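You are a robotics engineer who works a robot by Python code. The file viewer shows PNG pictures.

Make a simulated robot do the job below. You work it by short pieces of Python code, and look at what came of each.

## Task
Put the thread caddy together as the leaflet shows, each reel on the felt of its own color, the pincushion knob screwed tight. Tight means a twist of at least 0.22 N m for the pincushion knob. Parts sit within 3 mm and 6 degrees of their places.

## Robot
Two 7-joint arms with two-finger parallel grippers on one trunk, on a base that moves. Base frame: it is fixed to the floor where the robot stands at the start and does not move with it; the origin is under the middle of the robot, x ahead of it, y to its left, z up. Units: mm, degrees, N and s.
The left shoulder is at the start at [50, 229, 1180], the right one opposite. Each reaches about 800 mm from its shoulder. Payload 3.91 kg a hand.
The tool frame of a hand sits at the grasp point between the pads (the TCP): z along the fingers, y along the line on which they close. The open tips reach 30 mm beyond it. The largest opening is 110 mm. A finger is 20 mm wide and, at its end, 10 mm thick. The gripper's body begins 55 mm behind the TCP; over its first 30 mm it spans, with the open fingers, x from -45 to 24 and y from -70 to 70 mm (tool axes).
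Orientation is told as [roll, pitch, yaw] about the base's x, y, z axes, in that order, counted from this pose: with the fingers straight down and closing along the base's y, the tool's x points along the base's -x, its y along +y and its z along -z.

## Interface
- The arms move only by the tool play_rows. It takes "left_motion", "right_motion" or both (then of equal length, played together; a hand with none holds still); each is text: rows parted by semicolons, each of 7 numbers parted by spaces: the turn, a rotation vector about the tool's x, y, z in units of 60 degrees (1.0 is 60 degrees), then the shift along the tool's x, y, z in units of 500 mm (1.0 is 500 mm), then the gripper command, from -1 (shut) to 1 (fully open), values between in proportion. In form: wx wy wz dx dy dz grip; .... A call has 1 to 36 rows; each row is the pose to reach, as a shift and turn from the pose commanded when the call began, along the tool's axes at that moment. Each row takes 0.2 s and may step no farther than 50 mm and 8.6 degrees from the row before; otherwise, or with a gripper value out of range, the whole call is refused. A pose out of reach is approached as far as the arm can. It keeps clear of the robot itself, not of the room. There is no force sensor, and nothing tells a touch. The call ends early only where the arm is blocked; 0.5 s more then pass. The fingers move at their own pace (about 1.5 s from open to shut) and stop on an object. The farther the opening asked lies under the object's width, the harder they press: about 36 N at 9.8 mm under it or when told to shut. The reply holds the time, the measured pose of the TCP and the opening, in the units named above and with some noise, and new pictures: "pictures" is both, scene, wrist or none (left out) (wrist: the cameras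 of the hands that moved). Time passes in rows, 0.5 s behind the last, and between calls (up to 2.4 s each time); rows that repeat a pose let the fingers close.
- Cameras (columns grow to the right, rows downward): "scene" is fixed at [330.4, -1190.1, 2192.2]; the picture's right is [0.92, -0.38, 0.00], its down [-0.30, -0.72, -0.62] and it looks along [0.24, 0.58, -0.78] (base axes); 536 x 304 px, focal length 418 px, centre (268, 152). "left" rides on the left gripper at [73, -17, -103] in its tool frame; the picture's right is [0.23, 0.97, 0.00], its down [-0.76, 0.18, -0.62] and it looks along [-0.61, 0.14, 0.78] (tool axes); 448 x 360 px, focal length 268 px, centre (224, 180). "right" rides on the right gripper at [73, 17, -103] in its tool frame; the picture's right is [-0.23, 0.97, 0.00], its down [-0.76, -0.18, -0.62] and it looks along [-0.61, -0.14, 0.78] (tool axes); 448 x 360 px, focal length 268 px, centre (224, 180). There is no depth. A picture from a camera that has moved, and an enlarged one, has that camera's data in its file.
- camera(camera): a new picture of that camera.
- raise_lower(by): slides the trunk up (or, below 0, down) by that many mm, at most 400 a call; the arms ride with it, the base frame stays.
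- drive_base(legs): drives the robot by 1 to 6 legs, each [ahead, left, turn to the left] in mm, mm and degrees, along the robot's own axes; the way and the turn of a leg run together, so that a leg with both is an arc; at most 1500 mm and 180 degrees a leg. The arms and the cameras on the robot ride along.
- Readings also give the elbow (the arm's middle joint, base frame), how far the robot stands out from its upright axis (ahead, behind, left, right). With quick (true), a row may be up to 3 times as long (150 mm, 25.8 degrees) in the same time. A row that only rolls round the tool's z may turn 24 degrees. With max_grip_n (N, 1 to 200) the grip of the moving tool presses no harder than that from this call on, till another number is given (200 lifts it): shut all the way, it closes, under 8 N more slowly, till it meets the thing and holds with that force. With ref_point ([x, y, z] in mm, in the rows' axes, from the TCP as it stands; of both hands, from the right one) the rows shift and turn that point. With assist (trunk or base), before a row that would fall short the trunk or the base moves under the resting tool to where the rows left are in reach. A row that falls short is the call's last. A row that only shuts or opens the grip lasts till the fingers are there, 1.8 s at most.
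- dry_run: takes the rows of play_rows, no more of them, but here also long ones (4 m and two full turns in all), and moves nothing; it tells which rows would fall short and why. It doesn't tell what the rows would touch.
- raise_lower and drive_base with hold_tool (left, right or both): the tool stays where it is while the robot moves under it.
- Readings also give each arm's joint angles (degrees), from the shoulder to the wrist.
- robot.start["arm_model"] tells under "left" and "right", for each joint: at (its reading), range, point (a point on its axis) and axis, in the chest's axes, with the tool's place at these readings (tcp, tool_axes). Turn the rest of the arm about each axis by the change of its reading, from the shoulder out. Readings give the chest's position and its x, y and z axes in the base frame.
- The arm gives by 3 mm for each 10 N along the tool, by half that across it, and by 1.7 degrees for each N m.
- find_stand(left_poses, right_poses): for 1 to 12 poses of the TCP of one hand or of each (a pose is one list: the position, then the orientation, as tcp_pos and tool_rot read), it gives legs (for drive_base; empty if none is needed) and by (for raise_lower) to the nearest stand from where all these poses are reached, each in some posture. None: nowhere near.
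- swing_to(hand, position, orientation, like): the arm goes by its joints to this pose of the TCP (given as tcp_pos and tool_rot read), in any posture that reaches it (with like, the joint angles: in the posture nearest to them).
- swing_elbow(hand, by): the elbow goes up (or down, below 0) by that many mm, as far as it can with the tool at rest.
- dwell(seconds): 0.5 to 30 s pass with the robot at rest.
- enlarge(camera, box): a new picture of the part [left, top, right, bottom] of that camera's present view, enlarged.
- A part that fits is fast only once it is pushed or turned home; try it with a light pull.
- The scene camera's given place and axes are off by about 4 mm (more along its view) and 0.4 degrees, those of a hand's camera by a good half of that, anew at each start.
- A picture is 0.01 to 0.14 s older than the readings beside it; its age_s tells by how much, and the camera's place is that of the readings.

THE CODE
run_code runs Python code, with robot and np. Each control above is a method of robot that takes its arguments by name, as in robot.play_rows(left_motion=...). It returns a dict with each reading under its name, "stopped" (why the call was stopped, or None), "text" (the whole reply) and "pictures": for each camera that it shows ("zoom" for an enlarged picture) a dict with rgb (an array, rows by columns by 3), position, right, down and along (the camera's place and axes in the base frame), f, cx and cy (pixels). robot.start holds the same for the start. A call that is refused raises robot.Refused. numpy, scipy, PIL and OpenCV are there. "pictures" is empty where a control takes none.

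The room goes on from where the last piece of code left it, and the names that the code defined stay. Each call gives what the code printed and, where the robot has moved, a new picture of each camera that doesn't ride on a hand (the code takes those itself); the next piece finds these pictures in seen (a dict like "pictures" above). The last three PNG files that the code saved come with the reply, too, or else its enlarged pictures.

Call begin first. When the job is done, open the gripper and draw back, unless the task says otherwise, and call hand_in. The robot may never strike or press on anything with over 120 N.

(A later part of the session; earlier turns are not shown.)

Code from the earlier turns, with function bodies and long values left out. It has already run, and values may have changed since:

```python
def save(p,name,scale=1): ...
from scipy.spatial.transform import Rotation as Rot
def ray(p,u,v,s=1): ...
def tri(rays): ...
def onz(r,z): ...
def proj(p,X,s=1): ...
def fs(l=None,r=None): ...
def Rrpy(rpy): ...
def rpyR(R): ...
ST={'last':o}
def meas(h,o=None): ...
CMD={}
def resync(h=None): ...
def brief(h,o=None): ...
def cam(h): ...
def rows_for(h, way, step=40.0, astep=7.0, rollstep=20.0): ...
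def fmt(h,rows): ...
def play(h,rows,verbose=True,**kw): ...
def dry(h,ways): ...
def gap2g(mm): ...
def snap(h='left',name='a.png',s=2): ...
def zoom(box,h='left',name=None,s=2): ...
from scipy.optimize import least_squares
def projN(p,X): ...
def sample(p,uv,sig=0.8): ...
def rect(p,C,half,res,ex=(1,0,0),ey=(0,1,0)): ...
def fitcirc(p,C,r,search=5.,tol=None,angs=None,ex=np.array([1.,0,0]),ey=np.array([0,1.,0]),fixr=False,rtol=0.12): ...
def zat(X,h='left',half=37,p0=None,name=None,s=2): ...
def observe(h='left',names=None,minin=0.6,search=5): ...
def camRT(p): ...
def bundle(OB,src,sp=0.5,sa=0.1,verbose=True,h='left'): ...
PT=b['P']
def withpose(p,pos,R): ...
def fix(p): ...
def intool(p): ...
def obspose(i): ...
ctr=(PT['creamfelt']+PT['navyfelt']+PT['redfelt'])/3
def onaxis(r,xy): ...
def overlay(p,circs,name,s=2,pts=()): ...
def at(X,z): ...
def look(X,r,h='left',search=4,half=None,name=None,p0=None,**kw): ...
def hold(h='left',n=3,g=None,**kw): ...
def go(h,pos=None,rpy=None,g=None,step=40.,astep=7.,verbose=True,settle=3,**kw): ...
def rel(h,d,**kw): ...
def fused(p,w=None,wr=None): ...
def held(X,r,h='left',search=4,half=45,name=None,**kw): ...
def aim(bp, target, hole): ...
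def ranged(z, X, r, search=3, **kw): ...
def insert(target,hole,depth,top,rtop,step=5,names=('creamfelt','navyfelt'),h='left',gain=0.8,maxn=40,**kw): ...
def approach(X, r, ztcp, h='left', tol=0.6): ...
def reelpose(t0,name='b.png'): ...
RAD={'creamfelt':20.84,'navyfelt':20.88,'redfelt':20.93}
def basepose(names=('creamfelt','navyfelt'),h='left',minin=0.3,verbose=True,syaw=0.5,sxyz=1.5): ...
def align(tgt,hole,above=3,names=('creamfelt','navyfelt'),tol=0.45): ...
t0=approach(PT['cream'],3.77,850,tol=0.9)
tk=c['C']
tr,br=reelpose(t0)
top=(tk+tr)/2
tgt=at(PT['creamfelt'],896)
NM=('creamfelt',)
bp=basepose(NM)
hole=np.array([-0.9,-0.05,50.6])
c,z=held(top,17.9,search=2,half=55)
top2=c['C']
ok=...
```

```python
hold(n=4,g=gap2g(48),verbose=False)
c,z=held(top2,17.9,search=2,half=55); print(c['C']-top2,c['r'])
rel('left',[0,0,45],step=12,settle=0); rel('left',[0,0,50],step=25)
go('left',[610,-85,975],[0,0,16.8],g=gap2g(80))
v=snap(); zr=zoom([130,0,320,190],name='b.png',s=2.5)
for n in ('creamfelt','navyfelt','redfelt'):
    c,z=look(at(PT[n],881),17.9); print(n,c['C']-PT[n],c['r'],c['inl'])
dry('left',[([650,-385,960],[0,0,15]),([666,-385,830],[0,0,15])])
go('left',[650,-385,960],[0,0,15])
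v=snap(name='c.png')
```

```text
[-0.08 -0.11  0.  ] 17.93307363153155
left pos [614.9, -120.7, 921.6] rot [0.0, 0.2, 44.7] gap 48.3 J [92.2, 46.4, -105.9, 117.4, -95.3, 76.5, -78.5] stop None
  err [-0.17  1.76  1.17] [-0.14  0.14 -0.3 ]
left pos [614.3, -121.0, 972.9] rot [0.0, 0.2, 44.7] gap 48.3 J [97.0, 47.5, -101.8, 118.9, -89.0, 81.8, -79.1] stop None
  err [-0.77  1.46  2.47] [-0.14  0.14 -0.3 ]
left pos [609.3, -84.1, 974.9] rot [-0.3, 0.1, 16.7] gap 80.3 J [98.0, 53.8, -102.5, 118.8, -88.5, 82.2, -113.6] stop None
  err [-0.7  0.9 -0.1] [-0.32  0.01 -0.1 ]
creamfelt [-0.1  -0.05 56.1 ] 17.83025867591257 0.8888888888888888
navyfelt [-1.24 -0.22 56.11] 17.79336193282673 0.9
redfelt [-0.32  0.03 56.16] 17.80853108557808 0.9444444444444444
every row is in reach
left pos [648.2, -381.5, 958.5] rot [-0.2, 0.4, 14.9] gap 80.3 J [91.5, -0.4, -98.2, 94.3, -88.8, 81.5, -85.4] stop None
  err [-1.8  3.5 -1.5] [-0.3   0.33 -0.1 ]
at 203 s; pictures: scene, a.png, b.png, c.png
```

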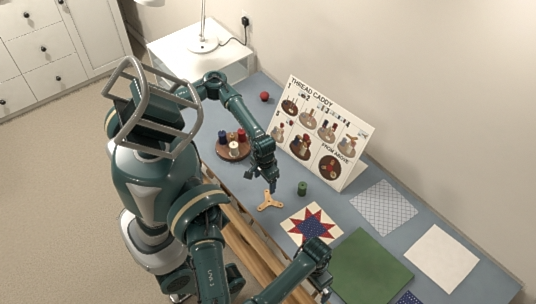

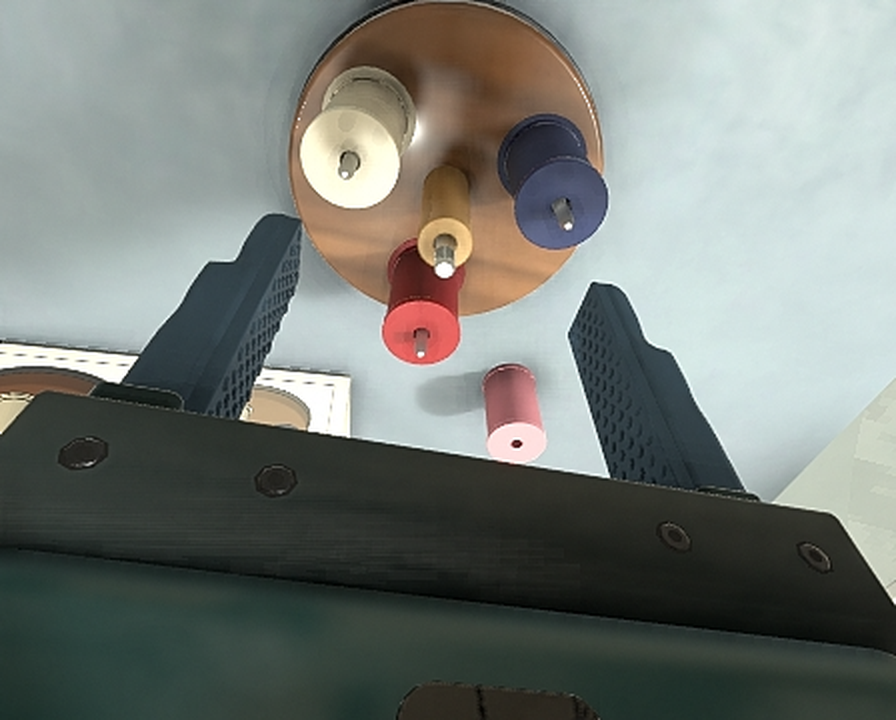

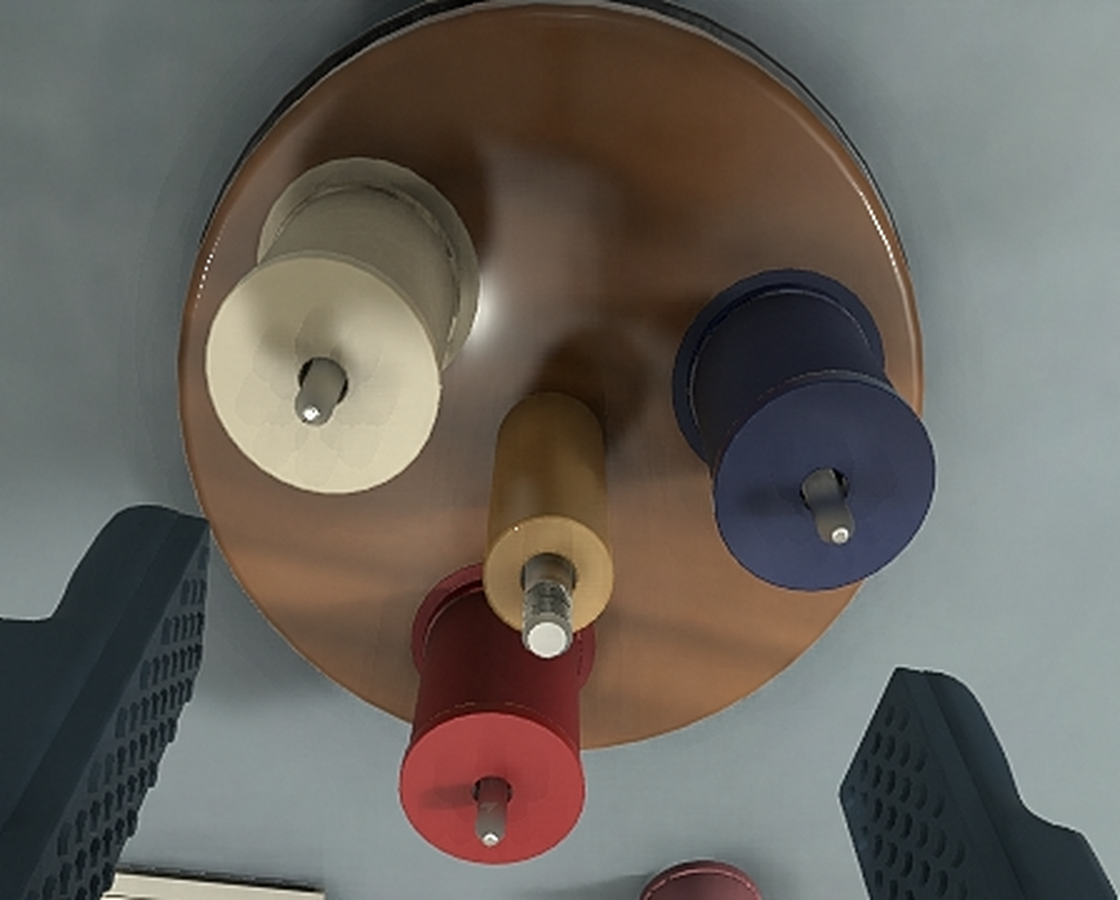

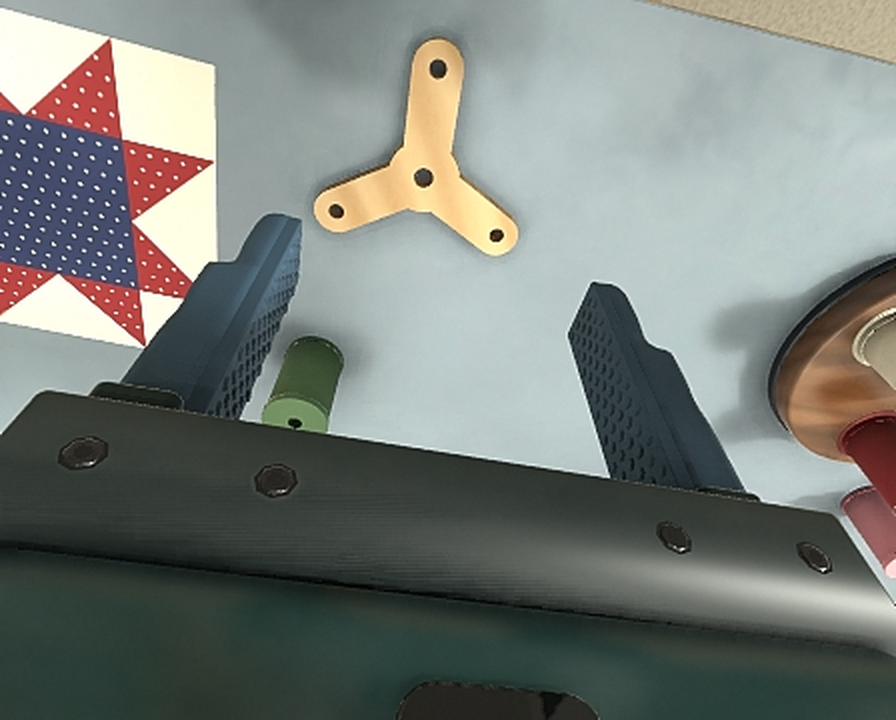

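```python
q=fix(v); PH=[]
for uv,r in [((423,177),4.7),((438,69),3.8),((336,211),3.8),((496,235),3.8)]:
    X=onz(ray(q,*uv,2),808); c,z=look(X,r,search=2,rtol=0.2); print(c); PH.append(c['C'])
PH=np.array(PH); 
for k in (1,2,3):
    d=PH[k]-PH[0]; print(np.hypot(*d[:2]),np.degrees(np.arctan2(d[1],d[0])))
s_=46.86/np.mean([np.linalg.norm(PH[k]-PH[0]) for k in (1,2,3)]); o_=q['position']; PH=o_+(PH-o_)*s_; print(PH)
zp=zoom([145,10,275,135],name='a.png',s=2.5)
zp2=zoom([150,65,230,130],name='b.png',s=2)
```

```text
{'C': array([ 663.79, -385.77,  808.  ]), 'r': np.float64(4.735059741618683), 'inl': np.float64(1.0), 'uv': array([229.06, 183.11])}
{'C': array([ 619.4 , -401.21,  808.  ]), 'r': np.float64(3.8489158790239926), 'inl': np.float64(1.0), 'uv': array([224.25, 180.56])}
{'C': array([ 699.34, -416.5 ,  808.  ]), 'r': np.float64(3.8411348124602154), 'inl': np.float64(1.0), 'uv': array([225.25, 181.85])}
{'C': array([ 672.61, -339.62,  808.  ]), 'r': np.float64(3.8352189319021597), 'inl': np.float64(1.0), 'uv': array([225.44, 182.  ])}
46.99610302251091 -160.82761254416008
46.9832829293178 -40.838773587070165
46.9877171080619 79.1809272175199
[[ 663.56 -385.86  808.7 ]
 [ 619.29 -401.25  808.7 ]
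 [ 699.01 -416.5   808.7 ]
 [ 672.36 -339.84  808.7 ]]
at 203 s; pictures: a.png, b.png
```

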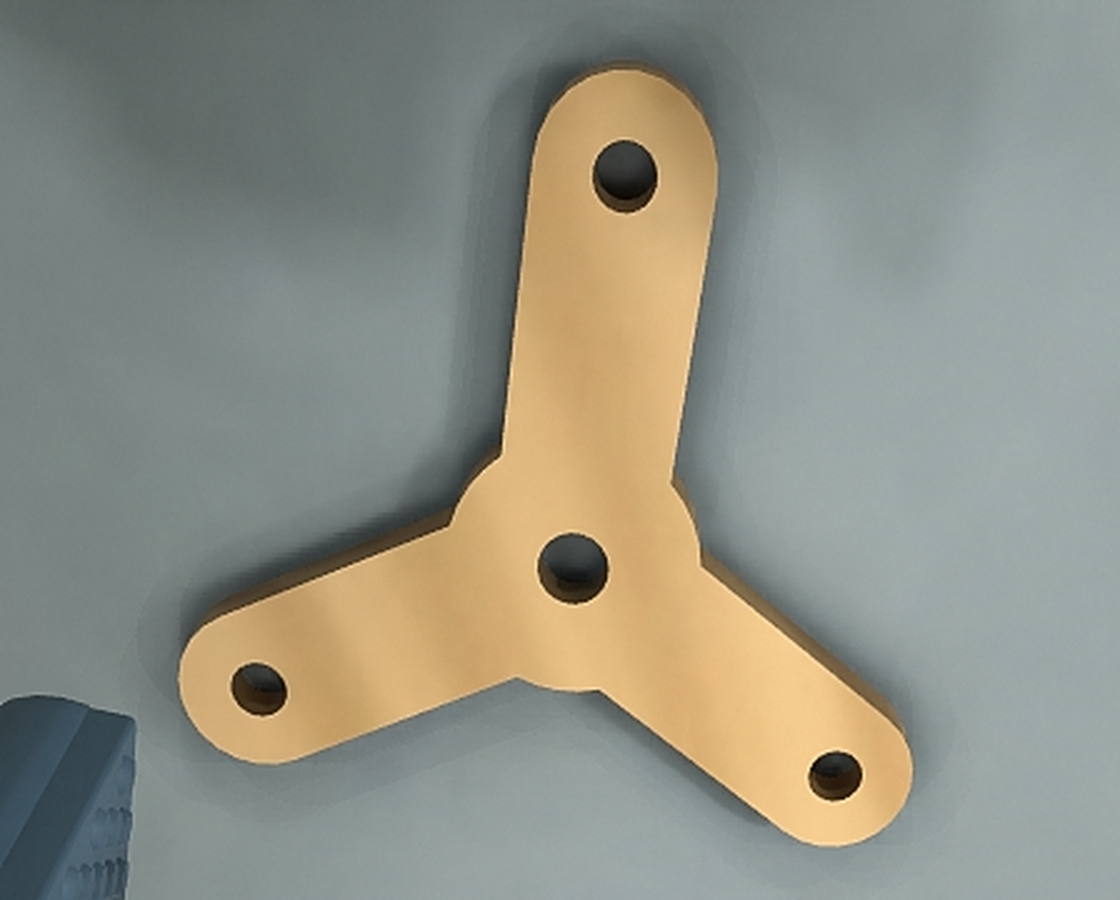

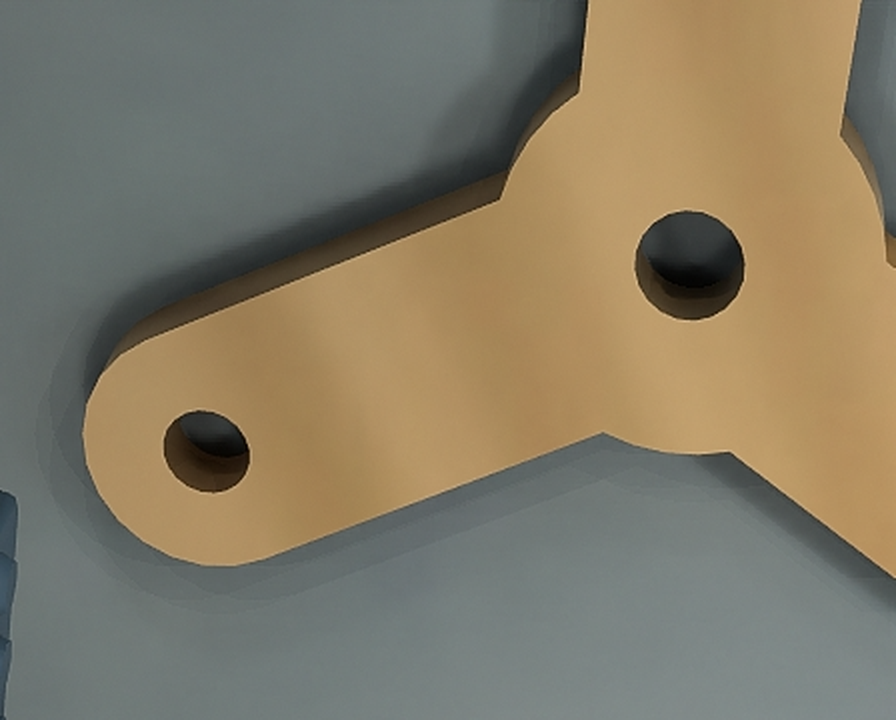

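```python
def platepose(Cw,ang,frame='world',search=2.5,p0=None,name=None):
    # Cw: centre of the top face, ang: direction (deg) of one arm, in world or tool frame (tool: about z, from +x)
    p0=cam('left'); p0['tcp']=meas('left'); p0['cmd']=CMD['left']; p0['h']='left'
    q0=fix(p0) if frame=='world' else intool(p0)
    loc=[np.zeros(3)]+[46.86*np.array([np.cos(np.radians(a)),np.sin(np.radians(a)),0]) for a in (0,120,240)]
    Rz=Rot.from_euler('z',ang,degrees=True).as_matrix(); rays=[]; L=[]; info=[]
    for l,r in zip(loc,(4.72,3.83,3.83,3.83)):
        X=np.array(Cw)+Rz@l; u,v=proj(q0,X)
        if not(10<u<438 and 10<v<215): continue
        z=zat(X,'left',40,q0); z=withpose(z,*q0['tool']); c=fitcirc(z,X,r,search,rtol=0.06)
        if c and c['inl']>0.55 and abs(c['r']/r-1)<0.05: rays.append(ray(z,*c['uv'])); L.append(l); info.append((round(float(c['r']),2),round(float(c['inl']),2)))
    def f(x):
        R=Rot.from_euler('xyz',[x[3],x[4],ang+x[5]],degrees=True).as_matrix() if False else Rot.from_rotvec(np.radians([x[3],x[4],0])).as_matrix()@Rot.from_euler('z',ang+x[5],degrees=True).as_matrix()
        return np.r_[np.concatenate([np.cross(Cw+x[:3]+R@l-o,d)/0.02 for l,(o,d) in zip(L,rays)]),x[:3]/10,x[3:5]/(0.05 if frame=='world' else 1.0),x[5]/10]
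    s=least_squares(f,np.zeros(6)); x=s.x
    print(' plate',frame,Cw+x[:3],'tilt',x[3:5],'ang %.2f'%(ang+x[5]),info,'res %.3f'%(abs(s.fun[:-6]).max()*0.02))
    return Cw+x[:3],ang+x[5],x[3:5],q0
PC=PH[0].copy(); PA=79.18
def fwd(a): return np.array([np.cos(np.radians(a)),np.sin(np.radians(a)),0])
G=PC+27*fwd(PA)
dry('left',[([G[0],G[1],900],[0,0,PA]),([G[0],G[1],832],[0,0,PA])])
go('left',[G[0],G[1],900],[0,0,PA],g=gap2g(42))
go('left',[G[0],G[1],855],step=15)
PC,PA,_,q0=platepose(PC,PA); print(q0['tool'][0],rpyR(q0['tool'][1]))
v=snap()
```

```text
every row is in reach
left pos [667.4, -358.4, 898.9] rot [0.1, 0.4, 79.2] gap 43.3 J [85.5, 1.9, -102.7, 90.3, -94.4, 76.9, -26.2] stop None
  err [-1.23  0.94 -1.1 ] [-0.37  0.17  0.02]
left pos [668.7, -357.5, 853.7] rot [0.0, 0.4, 79.1] gap 42.5 J [81.0, 0.9, -106.2, 87.2, -98.2, 73.1, -26.8] stop None
  err [ 0.07  1.84 -1.3 ] [-0.39  0.08 -0.08]
 plate world [ 665.03 -386.02  809.  ] tilt [-0.03  0.02] ang 79.08 [(4.74, 1.0), (3.84, 1.0), (3.85, 1.0), (3.85, 1.0)] res 0.008
[ 668.04 -358.17  854.13] [ 0.16  0.42 79.1 ]
at 207 s; pictures: scene, a.png
```

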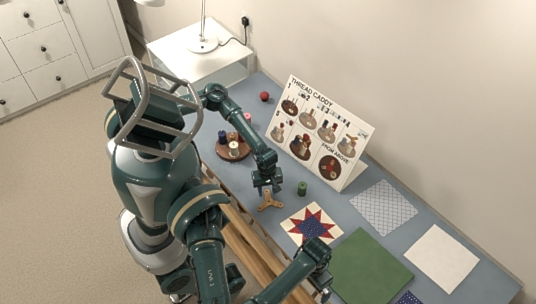

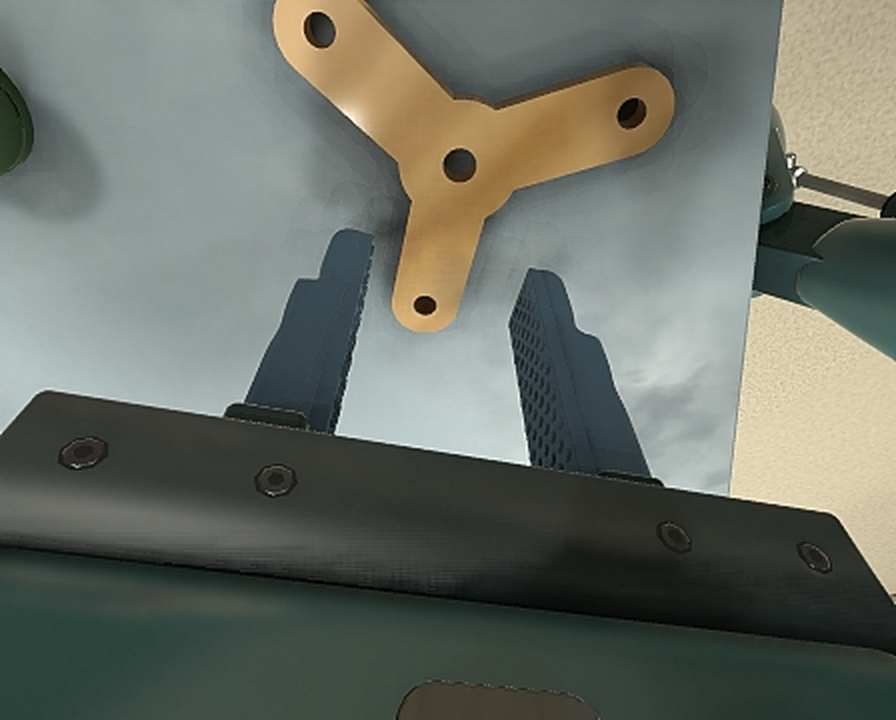

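```python
for zoff in (28,23.6,23.6):
    G=PC+27*fwd(PA)+[0,0,zoff]; d=G-q0['tool'][0]; print('d',d)
    if zoff<25 and np.linalg.norm(d)<0.8: break
    rel('left',d,step=5)
    PC,PA,_,q0=platepose(PC,PA)
print(PC+27*fwd(PA)+[0,0,23.6]-q0['tool'][0])
v=snap()
```

```text
d [  2.1   -1.34 -17.13]
left pos [669.4, -359.4, 838.0] rot [0.0, 0.4, 79.1] gap 42.5 J [79.3, 0.1, -107.3, 85.1, -99.3, 71.8, -27.5] stop None
  err [-1.33  1.28  0.13] [-0.39  0.08 -0.08]
 plate world [ 664.22 -385.65  808.73] tilt [ 0.01 -0.01] ang 79.11 [(4.72, 1.0), (3.83, 1.0), (3.83, 1.0), (3.84, 1.0)] res 0.007
d [ 0.61 -0.48 -5.31]
left pos [668.7, -360.2, 833.2] rot [0.0, 0.4, 79.1] gap 42.5 J [78.8, -0.3, -107.6, 84.4, -99.6, 71.4, -27.7] stop None
  err [-2.64  0.96  0.64] [-0.39  0.08 -0.08]
 plate world [ 664.07 -385.76  808.33] tilt [-0.02  0.  ] ang 79.06 [(4.72, 1.0), (3.83, 1.0), (3.83, 1.0), (3.83, 1.0)] res 0.004
d [ 0.27  1.02 -0.65]
left pos [670.5, -360.1, 831.8] rot [0.2, 0.3, 79.2] gap 42.5 J [78.7, -0.3, -107.6, 84.0, -99.6, 71.3, -28.0] stop None
  err [-1.11  0.03 -0.11] [-0.26  0.25  0.02]
 plate world [ 664.61 -386.11  808.71] tilt [0.02 0.  ] ang 79.06 [(4.75, 1.0), (3.85, 1.0), (3.86, 1.0), (3.86, 1.0)] res 0.008
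[-1.09  0.46  0.32]
at 211 s; pictures: scene, a.png
```

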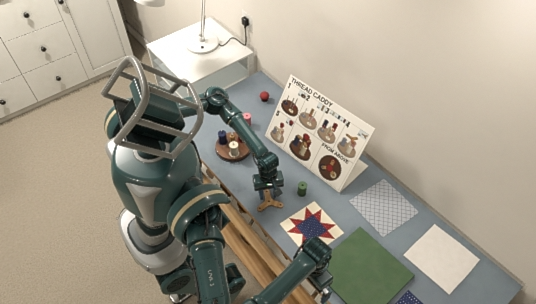

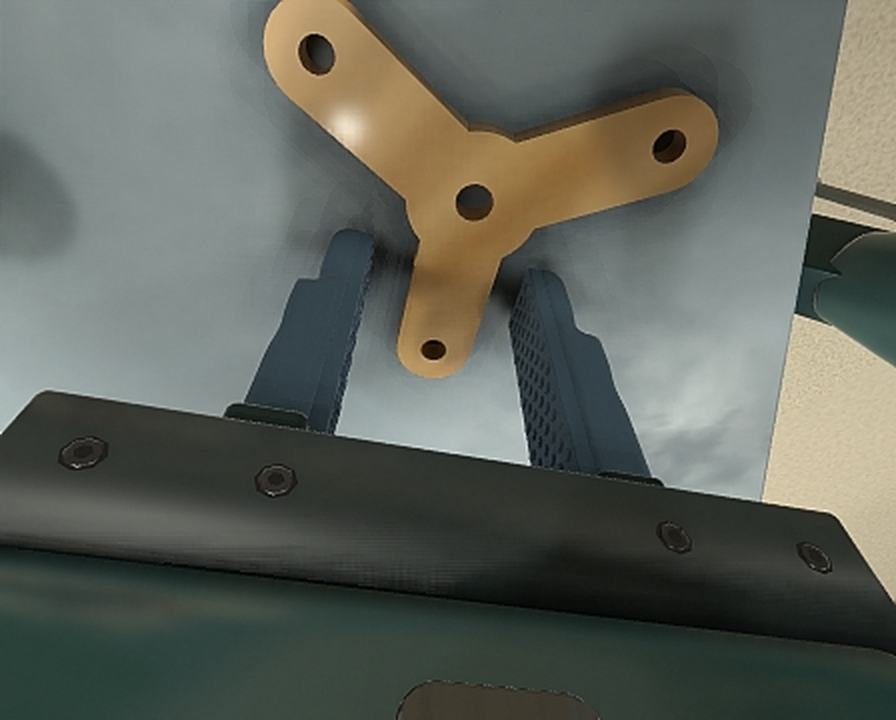

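```python
hold(n=1,g=-1,max_grip_n=18); hold(n=3,verbose=False)
TC,TA,TT,_=platepose(np.array([27,0,23.3]),180,'tool')
rel('left',[0,0,15],step=5)
TC,TA,TT,_=platepose(TC,TA,'tool')
rel('left',[0,0,115],step=25)
TC,TA,TT,_=platepose(TC,TA,'tool')
v=snap()
G=ctr+27*fwd(16.82); dry('left',[([G[0],G[1],960],[0,0,16.82]),([G[0],G[1],915],[0,0,16.82])])
```

```text
left pos [670.7, -359.7, 832.1] rot [0.1, 0.1, 79.2] gap 21.0 J [78.8, -0.4, -107.7, 84.0, -99.7, 71.5, -27.9] stop None
  err [-0.91  0.43  0.19] [-0.08  0.12  0.02]
 plate tool [27.22 -0.3  23.47] tilt [ 0.12 -0.39] ang 179.74 [(4.73, 1.0), (3.85, 1.0), (3.84, 1.0), (3.83, 1.0)] res 0.001
left pos [671.3, -362.0, 847.0] rot [0.1, 0.2, 79.1] gap 21.0 J [80.2, 0.0, -106.6, 85.4, -98.7, 72.7, -27.4] stop None
  err [-0.31 -1.87  0.09] [-0.18  0.14 -0.08]
 plate tool [27.23 -0.3  23.47] tilt [ 0.14 -0.38] ang 179.74 [(4.74, 0.93), (3.86, 0.98), (3.85, 1.0), (3.84, 1.0)] res 0.003
left pos [672.0, -360.1, 963.5] rot [0.1, 0.2, 79.1] gap 21.0 J [91.2, 2.5, -97.0, 91.9, -88.8, 82.9, -26.3] stop None
  err [0.39 0.03 1.59] [-0.18  0.14 -0.08]
 plate tool [27.23 -0.29 23.48] tilt [ 0.13 -0.39] ang 179.75 [(4.75, 0.96), (3.86, 0.92), (3.85, 0.97), (3.84, 0.73)] res 0.005
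every row is in reach
at 216 s; pictures: scene, a.png
```

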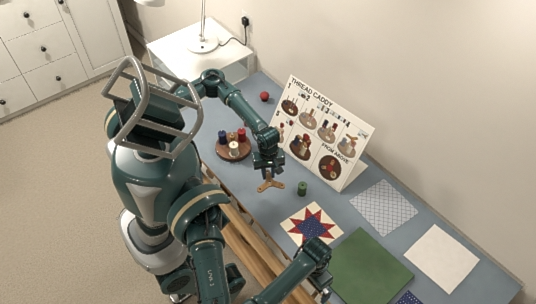

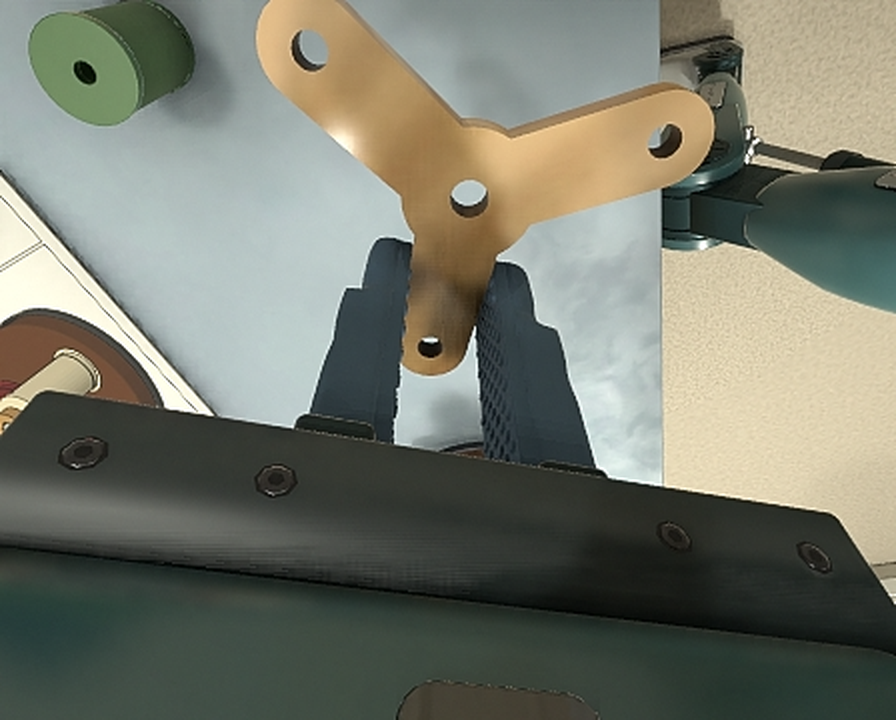

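```python
Z=fix(zr)
tips={'creamfelt':(312,412),'navyfelt':(841,535),'redfelt':(490,838)}
obs=[(at(PT[n],896),ray(Z,*uv,2.5)) for n,uv in tips.items()]
cp=fitcirc(Z,onz(ray(Z,546,638,2.5),904),2.9,1,rtol=0.15); print(cp)
obs.append((at(ctr,904.05),ray(Z,*cp['uv'])))
def f(x):
    Rz=Rot.from_euler('z',x[3],degrees=True).as_matrix()
    return np.concatenate([np.cross(ctr+x[:3]+Rz@(X-ctr)-o,d) for X,(o,d) in obs])
s=least_squares(f,np.zeros(4)); print(s.x,abs(s.fun).max())
Z2=withpose(Z,Z['tool'][0]-s.x[:3],Z['tool'][1])
for n in tips:
    c=fitcirc(Z2,at(PT[n],881),17.85,2,rtol=0.03); print(n,c['C']-PT[n],c['r'],c['inl']); k=n.replace('felt','top'); PT[k]=c['C']; RAD[k]=c['r']
    cf=fitcirc(Z2,PT[n],RAD[n],0,fixr=True,tol=0.8); print('   felt',cf['C']-PT[n],cf['inl'])
PT['post']=at(ctr,904.05); RAD['post']=fitcirc(Z2,PT['post'],2.9,1,rtol=0.15)['r']; print(RAD)
go('left',[G[0],G[1],962],[0,0,16.6],step=25)
v=snap()
NM=('creamtop','navytop'); bp=basepose(NM); hole=TC+[0,0,8]; print(aim(bp,PT['post'],hole),rpyR(bp['tR']))
```

```text
{'C': array([625.55, -75.66, 904.  ]), 'r': np.float64(3.0265773516051433), 'inl': np.float64(0.8111111111111111), 'uv': array([218.94, 256.07])}
[-0.79  0.13  0.09 -0.21] 0.3060021965527966
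creamfelt [ 0.63 -0.18 56.1 ] 17.80094070209914 0.8666666666666667
   felt [-0.    0.03  0.  ] 0.6111111111111112
navyfelt [-0.47 -0.41 56.11] 17.791740177332247 0.8666666666666667
   felt [ 0.06 -0.02  0.  ] 0.6555555555555556
redfelt [ 0.34 -0.16 56.16] 17.785955150672194 0.8555555555555555
   felt [ 0.01 -0.08  0.  ] 0.4
{'creamfelt': 20.84, 'navyfelt': 20.88, 'redfelt': 20.93, 'creamtop': np.float64(17.80094070209914), 'navytop': np.float64(17.791740177332247), 'redtop': np.float64(17.785955150672194), 'post': np.float64(3.0223164030534084)}
left pos [651.3, -66.5, 961.2] rot [-0.1, 0.1, 16.7] gap 21.0 J [94.6, 50.0, -102.1, 108.0, -89.7, 80.9, -120.3] stop None
  err [-0.47  1.58 -0.8 ] [-0.12  0.07  0.1 ]
 base shift seen [-0.12  0.15 -0.27 -0.  ] ['navytop'] [(17.69, 0.53)]
[  0.44  -1.4  -25.55] [-0.03  0.06 16.7 ]
at 219 s; pictures: scene, a.png
```

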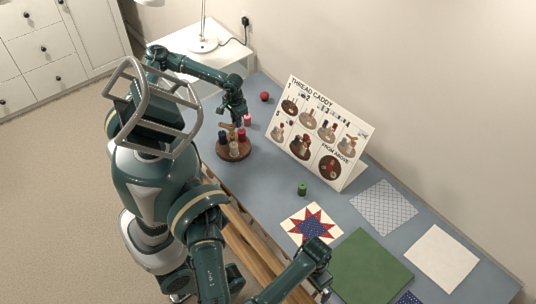

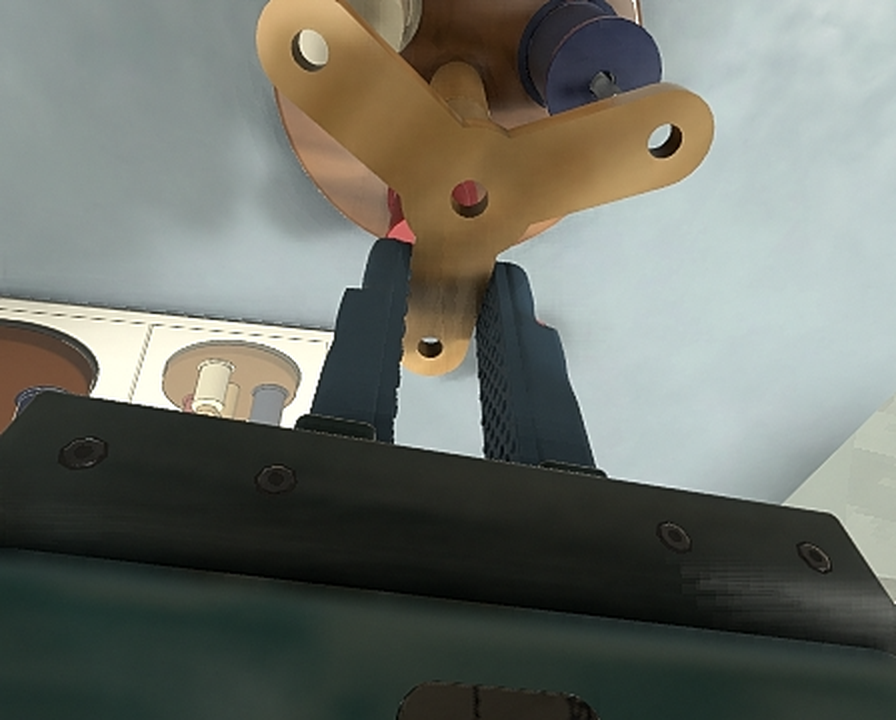

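```python
NM=('creamtop','navytop','navyfelt','redtop')
d=aim(bp,PT['post'],hole); rel('left',[d[0],d[1],d[2]+4],step=6)
bp=basepose(NM,minin=0.22); print(aim(bp,PT['post'],hole),rpyR(bp['tR']))
def showfit(bp,name='a.png',box=(110,0,370,205)):
    z=zoom(box); z=withpose(z,bp['tp']-bp['d'],bp['tR'])
    overlay(z,[(PT[k],RAD[k]) for k in ('creamtop','navytop','redtop','navyfelt','creamfelt','post')],name,2.5,pts=[at(PT[n],896) for n in tips])
showfit(bp)
```

```text
left pos [652.8, -66.8, 939.5] rot [-0.1, 0.1, 16.7] gap 21.0 J [92.2, 49.2, -103.0, 107.3, -91.8, 78.7, -119.8] stop None
  err [ 0.59  2.68 -0.95] [-0.12  0.07  0.1 ]
 base shift seen [ 1.16  3.22 -6.75  0.88] ['navytop', 'navyfelt', 'redtop'] [(17.86, 0.49), (20.86, 0.44), (18.13, 0.33)]
[ -0.08   3.38 -11.07] [-0.12  0.02 16.67]
at 221 s; pictures: scene, a.png
```

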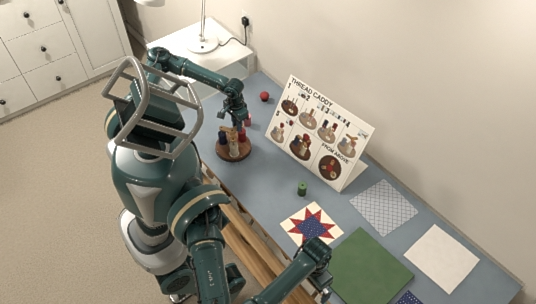

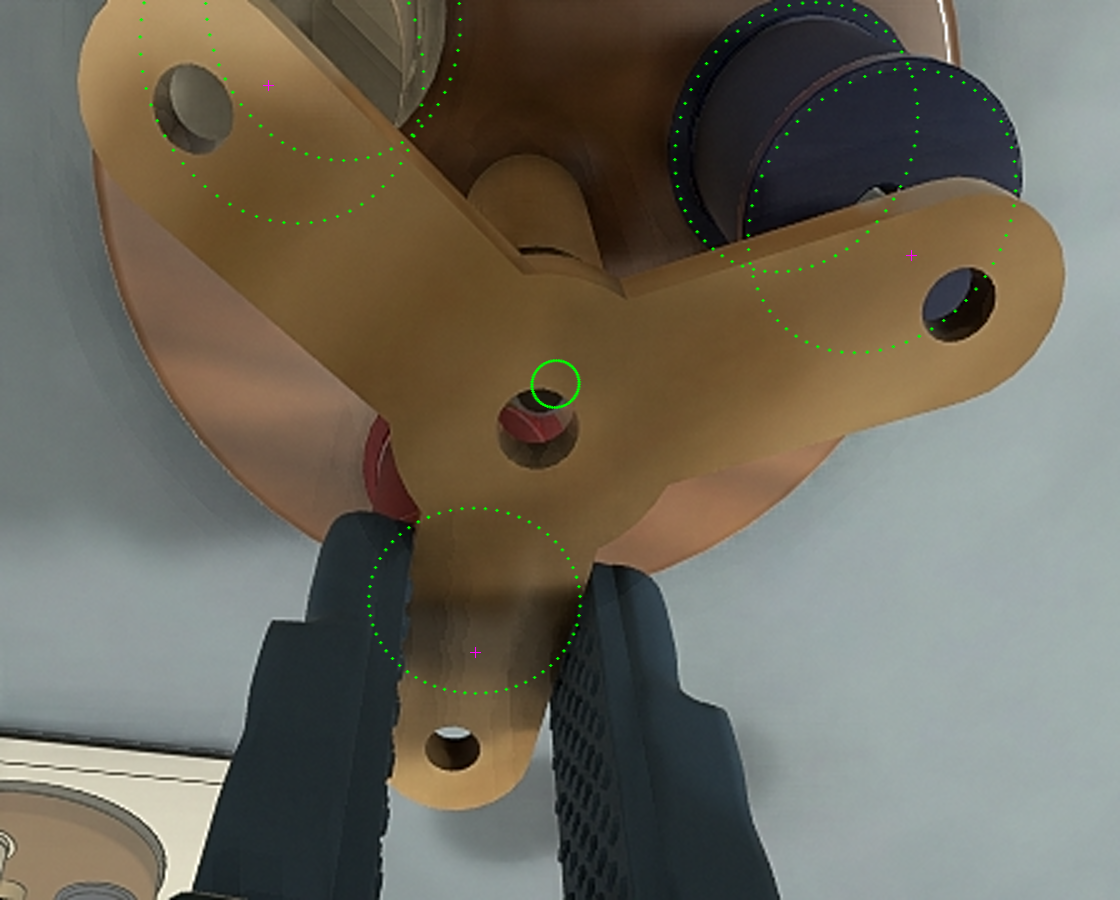

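```python
NM=('navytop','navyfelt')
bp=basepose(NM,minin=0.25,syaw=0.1,sxyz=0.6); print(aim(bp,PT['post'],hole),rpyR(bp['tR']))
showfit(bp)
def showhub(bp,name='b.png'):
    z=zoom([197,70,272,130]); z=withpose(z,bp['tp']-bp['d'],bp['tR'])
    T=lambda X: bp['tp']-bp['d']+bp['tR']@X
    overlay(z,[(PT['post'],RAD['post']),(PT['post']-[0,0,1],4),(T(TC),4.72,(255,0,0)),(T(TC+[0,0,8]),4.72,(0,0,255))],name,2.5)
    return z
z=showhub(bp)
```

```text
base shift seen [ 0.63  0.32  0.1  -0.02] ['navytop', 'navyfelt'] [(17.86, 0.5), (20.86, 0.44)]
[-0.61  0.48 -4.22] [-0.12  0.02 16.67]
at 221 s; pictures: a.png, b.png
```

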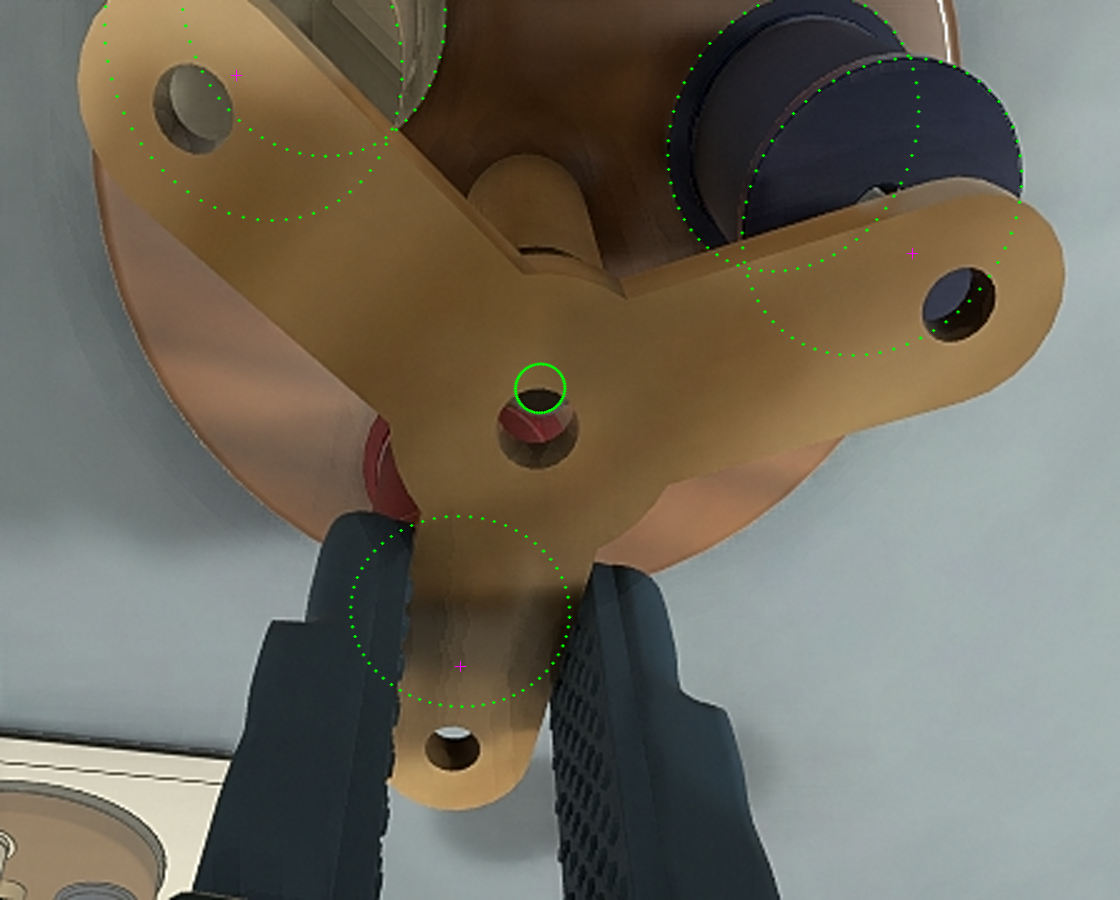

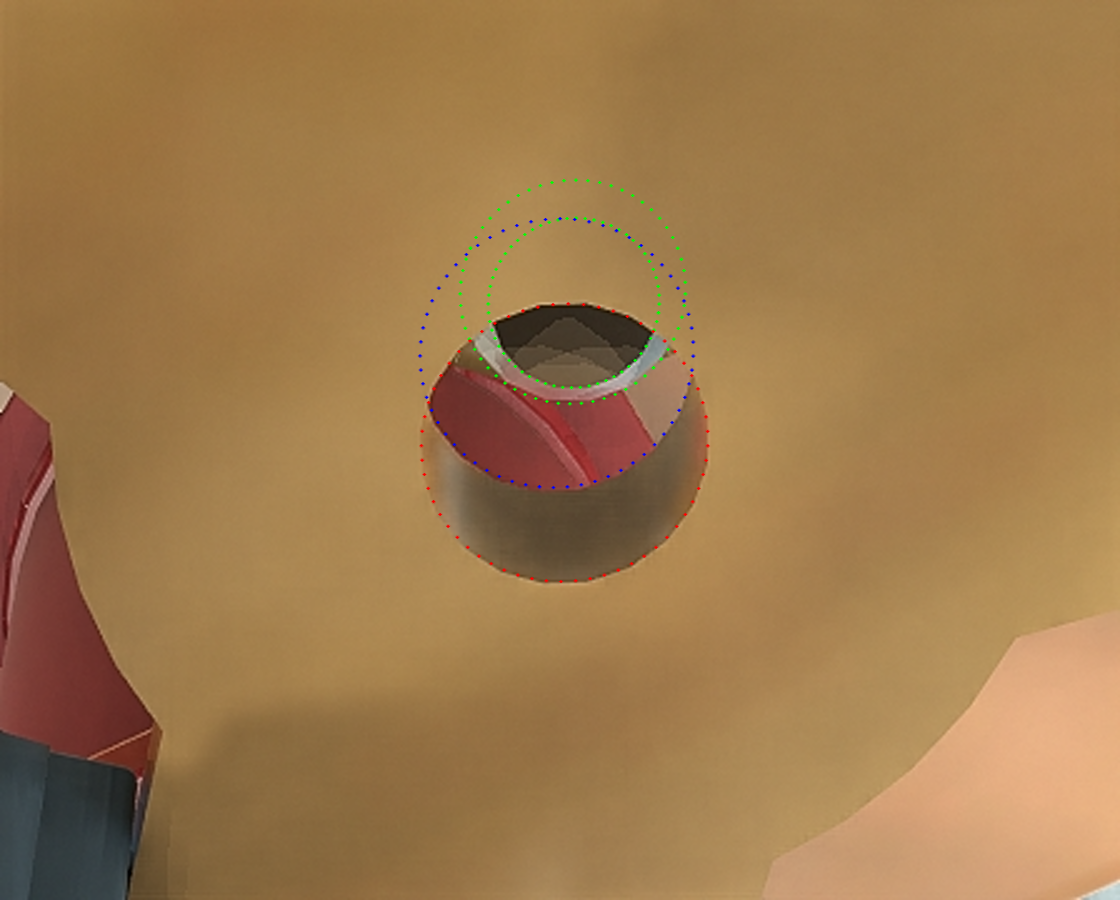

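```python
def plate_down(depth,step=2.0,maxn=20):
    global bp
    bp=basepose(NM,minin=0.25,syaw=0.1,sxyz=0.6,verbose=False); d=aim(bp,PT['post'],hole); off0=CMD['left'][0][2]+d[2]
    for i in range(maxn):
        left=depth-d[2]
        if left<0.4: return True
        rel('left',[0.6*d[0],0.6*d[1],-min(step,left)],step=1.5,verbose=False,settle=2)
        bp=basepose(NM,minin=0.25,syaw=0.1,sxyz=0.6,verbose=False); d=aim(bp,PT['post'],hole); lag=off0-(CMD['left'][0][2]+d[2])
        print('aim',d,'lag %.1f'%lag,bp['d'],bp['ns'],'yaw',ST['last']['left_tool_rot'])
        tc,ta,tt,_=platepose(TC,TA,'tool',search=1.5)
        if lag>2.8 or np.linalg.norm(tc-TC)>0.8 or np.hypot(*d[:2])>2.2: return False
ok=plate_down(6); print(ok)
showfit(bp); z=showhub(bp)
```

```text
aim [-0.57  0.43 -1.34] lag -0.9 [ 0.77 -0.13 -0.12] ['navytop', 'navyfelt'] yaw [-0.1, 0.1, 16.7]
 plate tool [27.19 -0.29 23.48] tilt [ 0.07 -0.38] ang 179.75 [(4.74, 0.89), (3.86, 1.0), (3.85, 0.94), (3.84, 1.0)] res 0.006
aim [ 0.97  0.78 -0.37] lag 0.2 [ 0.61 -0.12 -0.1 ] ['navytop', 'navyfelt'] yaw [-0.1, 0.1, 16.7]
 plate tool [27.19 -0.29 23.48] tilt [ 0.07 -0.39] ang 179.76 [(4.74, 0.98), (3.86, 0.98), (3.85, 0.99), (3.84, 1.0)] res 0.005
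aim [0.6  0.1  0.61] lag 1.2 [-0.28  0.05  0.13] ['navytop', 'navyfelt'] yaw [-0.1, 0.1, 16.7]
 plate tool [27.2  -0.28 23.47] tilt [ 0.1 -0.4] ang 179.77 [(4.74, 0.93), (3.86, 0.9), (3.85, 0.98), (3.84, 1.0)] res 0.003
aim [ 0.03 -0.03  2.64] lag 1.1 [0.12 0.97 0.36] ['navytop', 'navyfelt'] yaw [-0.1, 0.1, 16.7]
 plate tool [27.2  -0.28 23.48] tilt [ 0.1 -0.4] ang 179.77 [(4.74, 0.91), (3.86, 0.88), (3.85, 0.92), (3.84, 1.0)] res 0.004
aim [ 0.08 -0.31  4.93] lag 0.9 [-0.86  0.01 -0.02] ['navytop', 'navyfelt'] yaw [-0.1, 0.1, 16.7]
 plate tool [27.19 -0.28 23.49] tilt [ 0.06 -0.4 ] ang 179.77 [(4.74, 0.96), (3.86, 0.94), (3.85, 0.9), (3.84, 0.99)] res 0.004
aim [-0.88 -0.11  6.84] lag 0.0 [-0.51 -0.33 -0.25] ['navytop', 'navyfelt'] yaw [-0.1, 0.1, 16.7]
 plate tool [27.19 -0.28 23.48] tilt [ 0.08 -0.39] ang 179.77 [(4.74, 0.86), (3.86, 0.94), (3.85, 0.93), (3.84, 0.98)] res 0.003
True
at 226 s; pictures: scene, a.png, b.png
```

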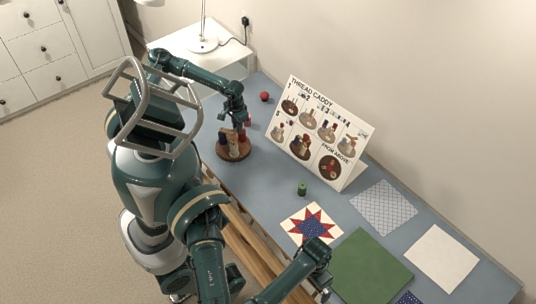

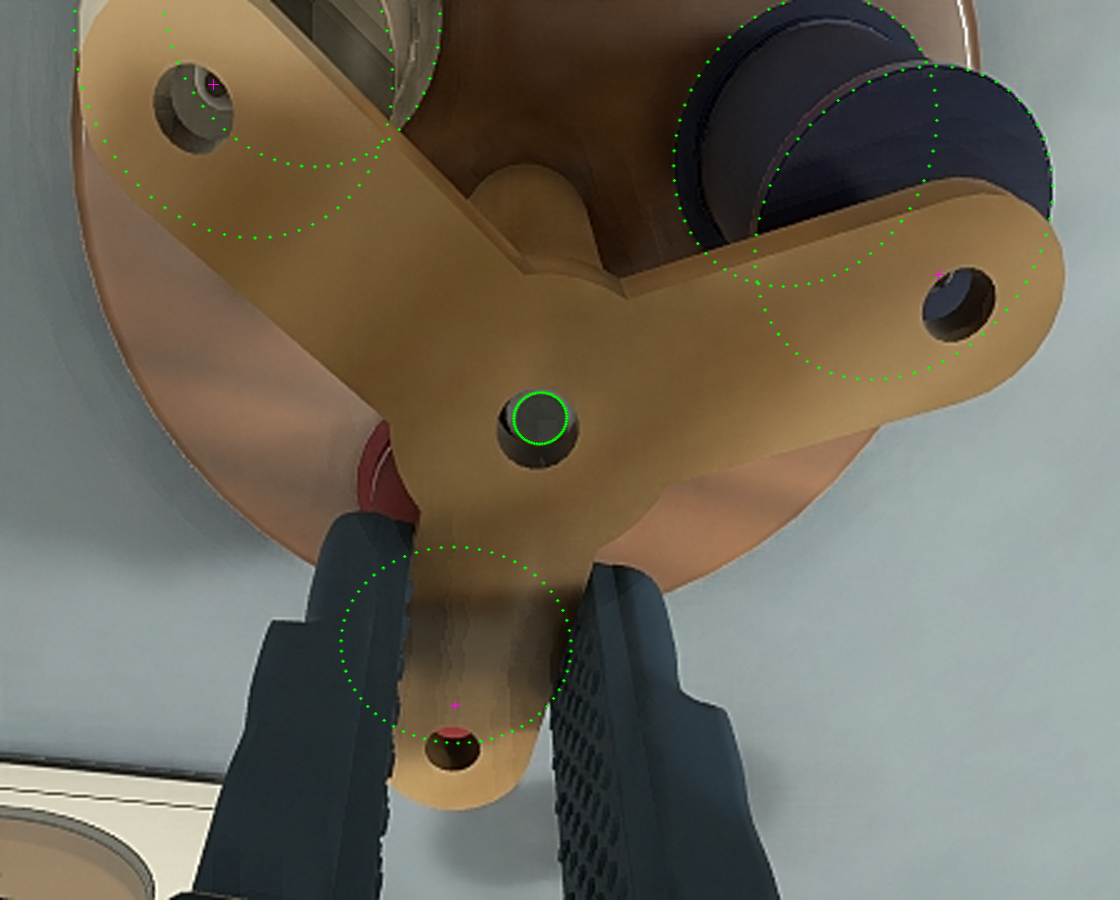

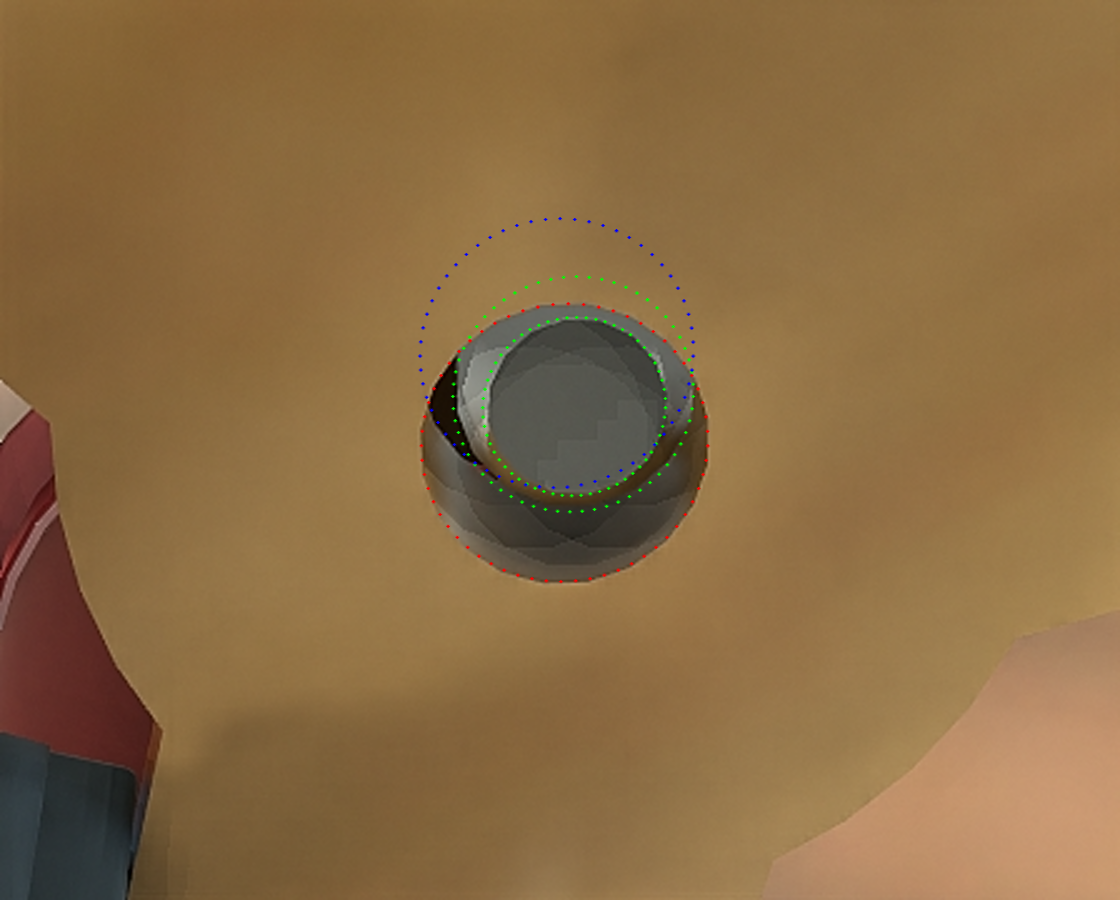

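```python
ok=plate_down(19.2); print(ok)
showfit(bp); z=showhub(bp)
```

```text
aim [ 0.07 -0.51  8.83] lag 0.0 [ 0.25 -1.27 -0.25] ['navytop', 'navyfelt'] yaw [-0.1, 0.0, 16.7]
 plate tool [27.19 -0.28 23.49] tilt [ 0.06 -0.4 ] ang 179.77 [(4.75, 0.92), (3.86, 0.99), (3.85, 0.94), (3.84, 0.97)] res 0.002
aim [ 0.31  0.55 10.15] lag 0.7 [ 0.11 -0.54 -0.55] ['navytop', 'navyfelt'] yaw [-0.1, 0.1, 16.7]
 plate tool [27.2  -0.28 23.47] tilt [ 0.12 -0.38] ang 179.79 [(4.75, 0.72), (3.86, 1.0), (3.85, 0.91), (3.84, 1.0)] res 0.004
aim [-0.03 -0.68 13.14] lag -0.3 [ 0.31 -0.17 -0.4 ] ['navytop', 'navyfelt'] yaw [-0.1, 0.1, 16.7]
 plate tool [27.2  -0.27 23.46] tilt [ 0.18 -0.38] ang 179.80 [(3.86, 0.92), (3.85, 0.96), (3.84, 0.97)] res 0.001
aim [-0.28  0.77 15.1 ] lag -0.3 [ 0.16 -0.33 -0.06] ['navytop', 'navyfelt'] yaw [-0.1, 0.1, 16.7]
 plate tool [27.2  -0.27 23.47] tilt [ 0.11 -0.39] ang 179.79 [(3.86, 0.99), (3.85, 0.92), (3.84, 0.99)] res 0.000
aim [ 0.34 -0.61 17.62] lag -0.8 [ 0.07 -0.66 -0.17] ['navytop', 'navyfelt'] yaw [-0.1, 0.1, 16.7]
 plate tool [27.2  -0.28 23.47] tilt [ 0.09 -0.38] ang 179.79 [(4.76, 0.56), (3.86, 0.99), (3.85, 0.81), (3.84, 0.96)] res 0.014
aim [ 0.25 -0.47 18.37] lag 0.1 [0.65 0.14 0.08] ['navytop', 'navyfelt'] yaw [-0.1, 0.1, 16.7]
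 plate tool [27.2  -0.28 23.47] tilt [ 0.09 -0.38] ang 179.80 [(4.76, 0.58), (3.86, 0.97), (3.85, 0.83), (3.84, 0.9)] res 0.011
aim [ 0.63  0.37 19.61] lag -0.4 [ 0.56 -0.15 -0.03] ['navytop', 'navyfelt'] yaw [-0.1, 0.1, 16.7]
 plate tool [27.19 -0.27 23.49] tilt [ 0.13 -0.39] ang 179.80 [(3.86, 0.86), (3.85, 0.89), (3.84, 0.82)] res 0.001
True
at 232 s; pictures: scene, a.png, b.png
```

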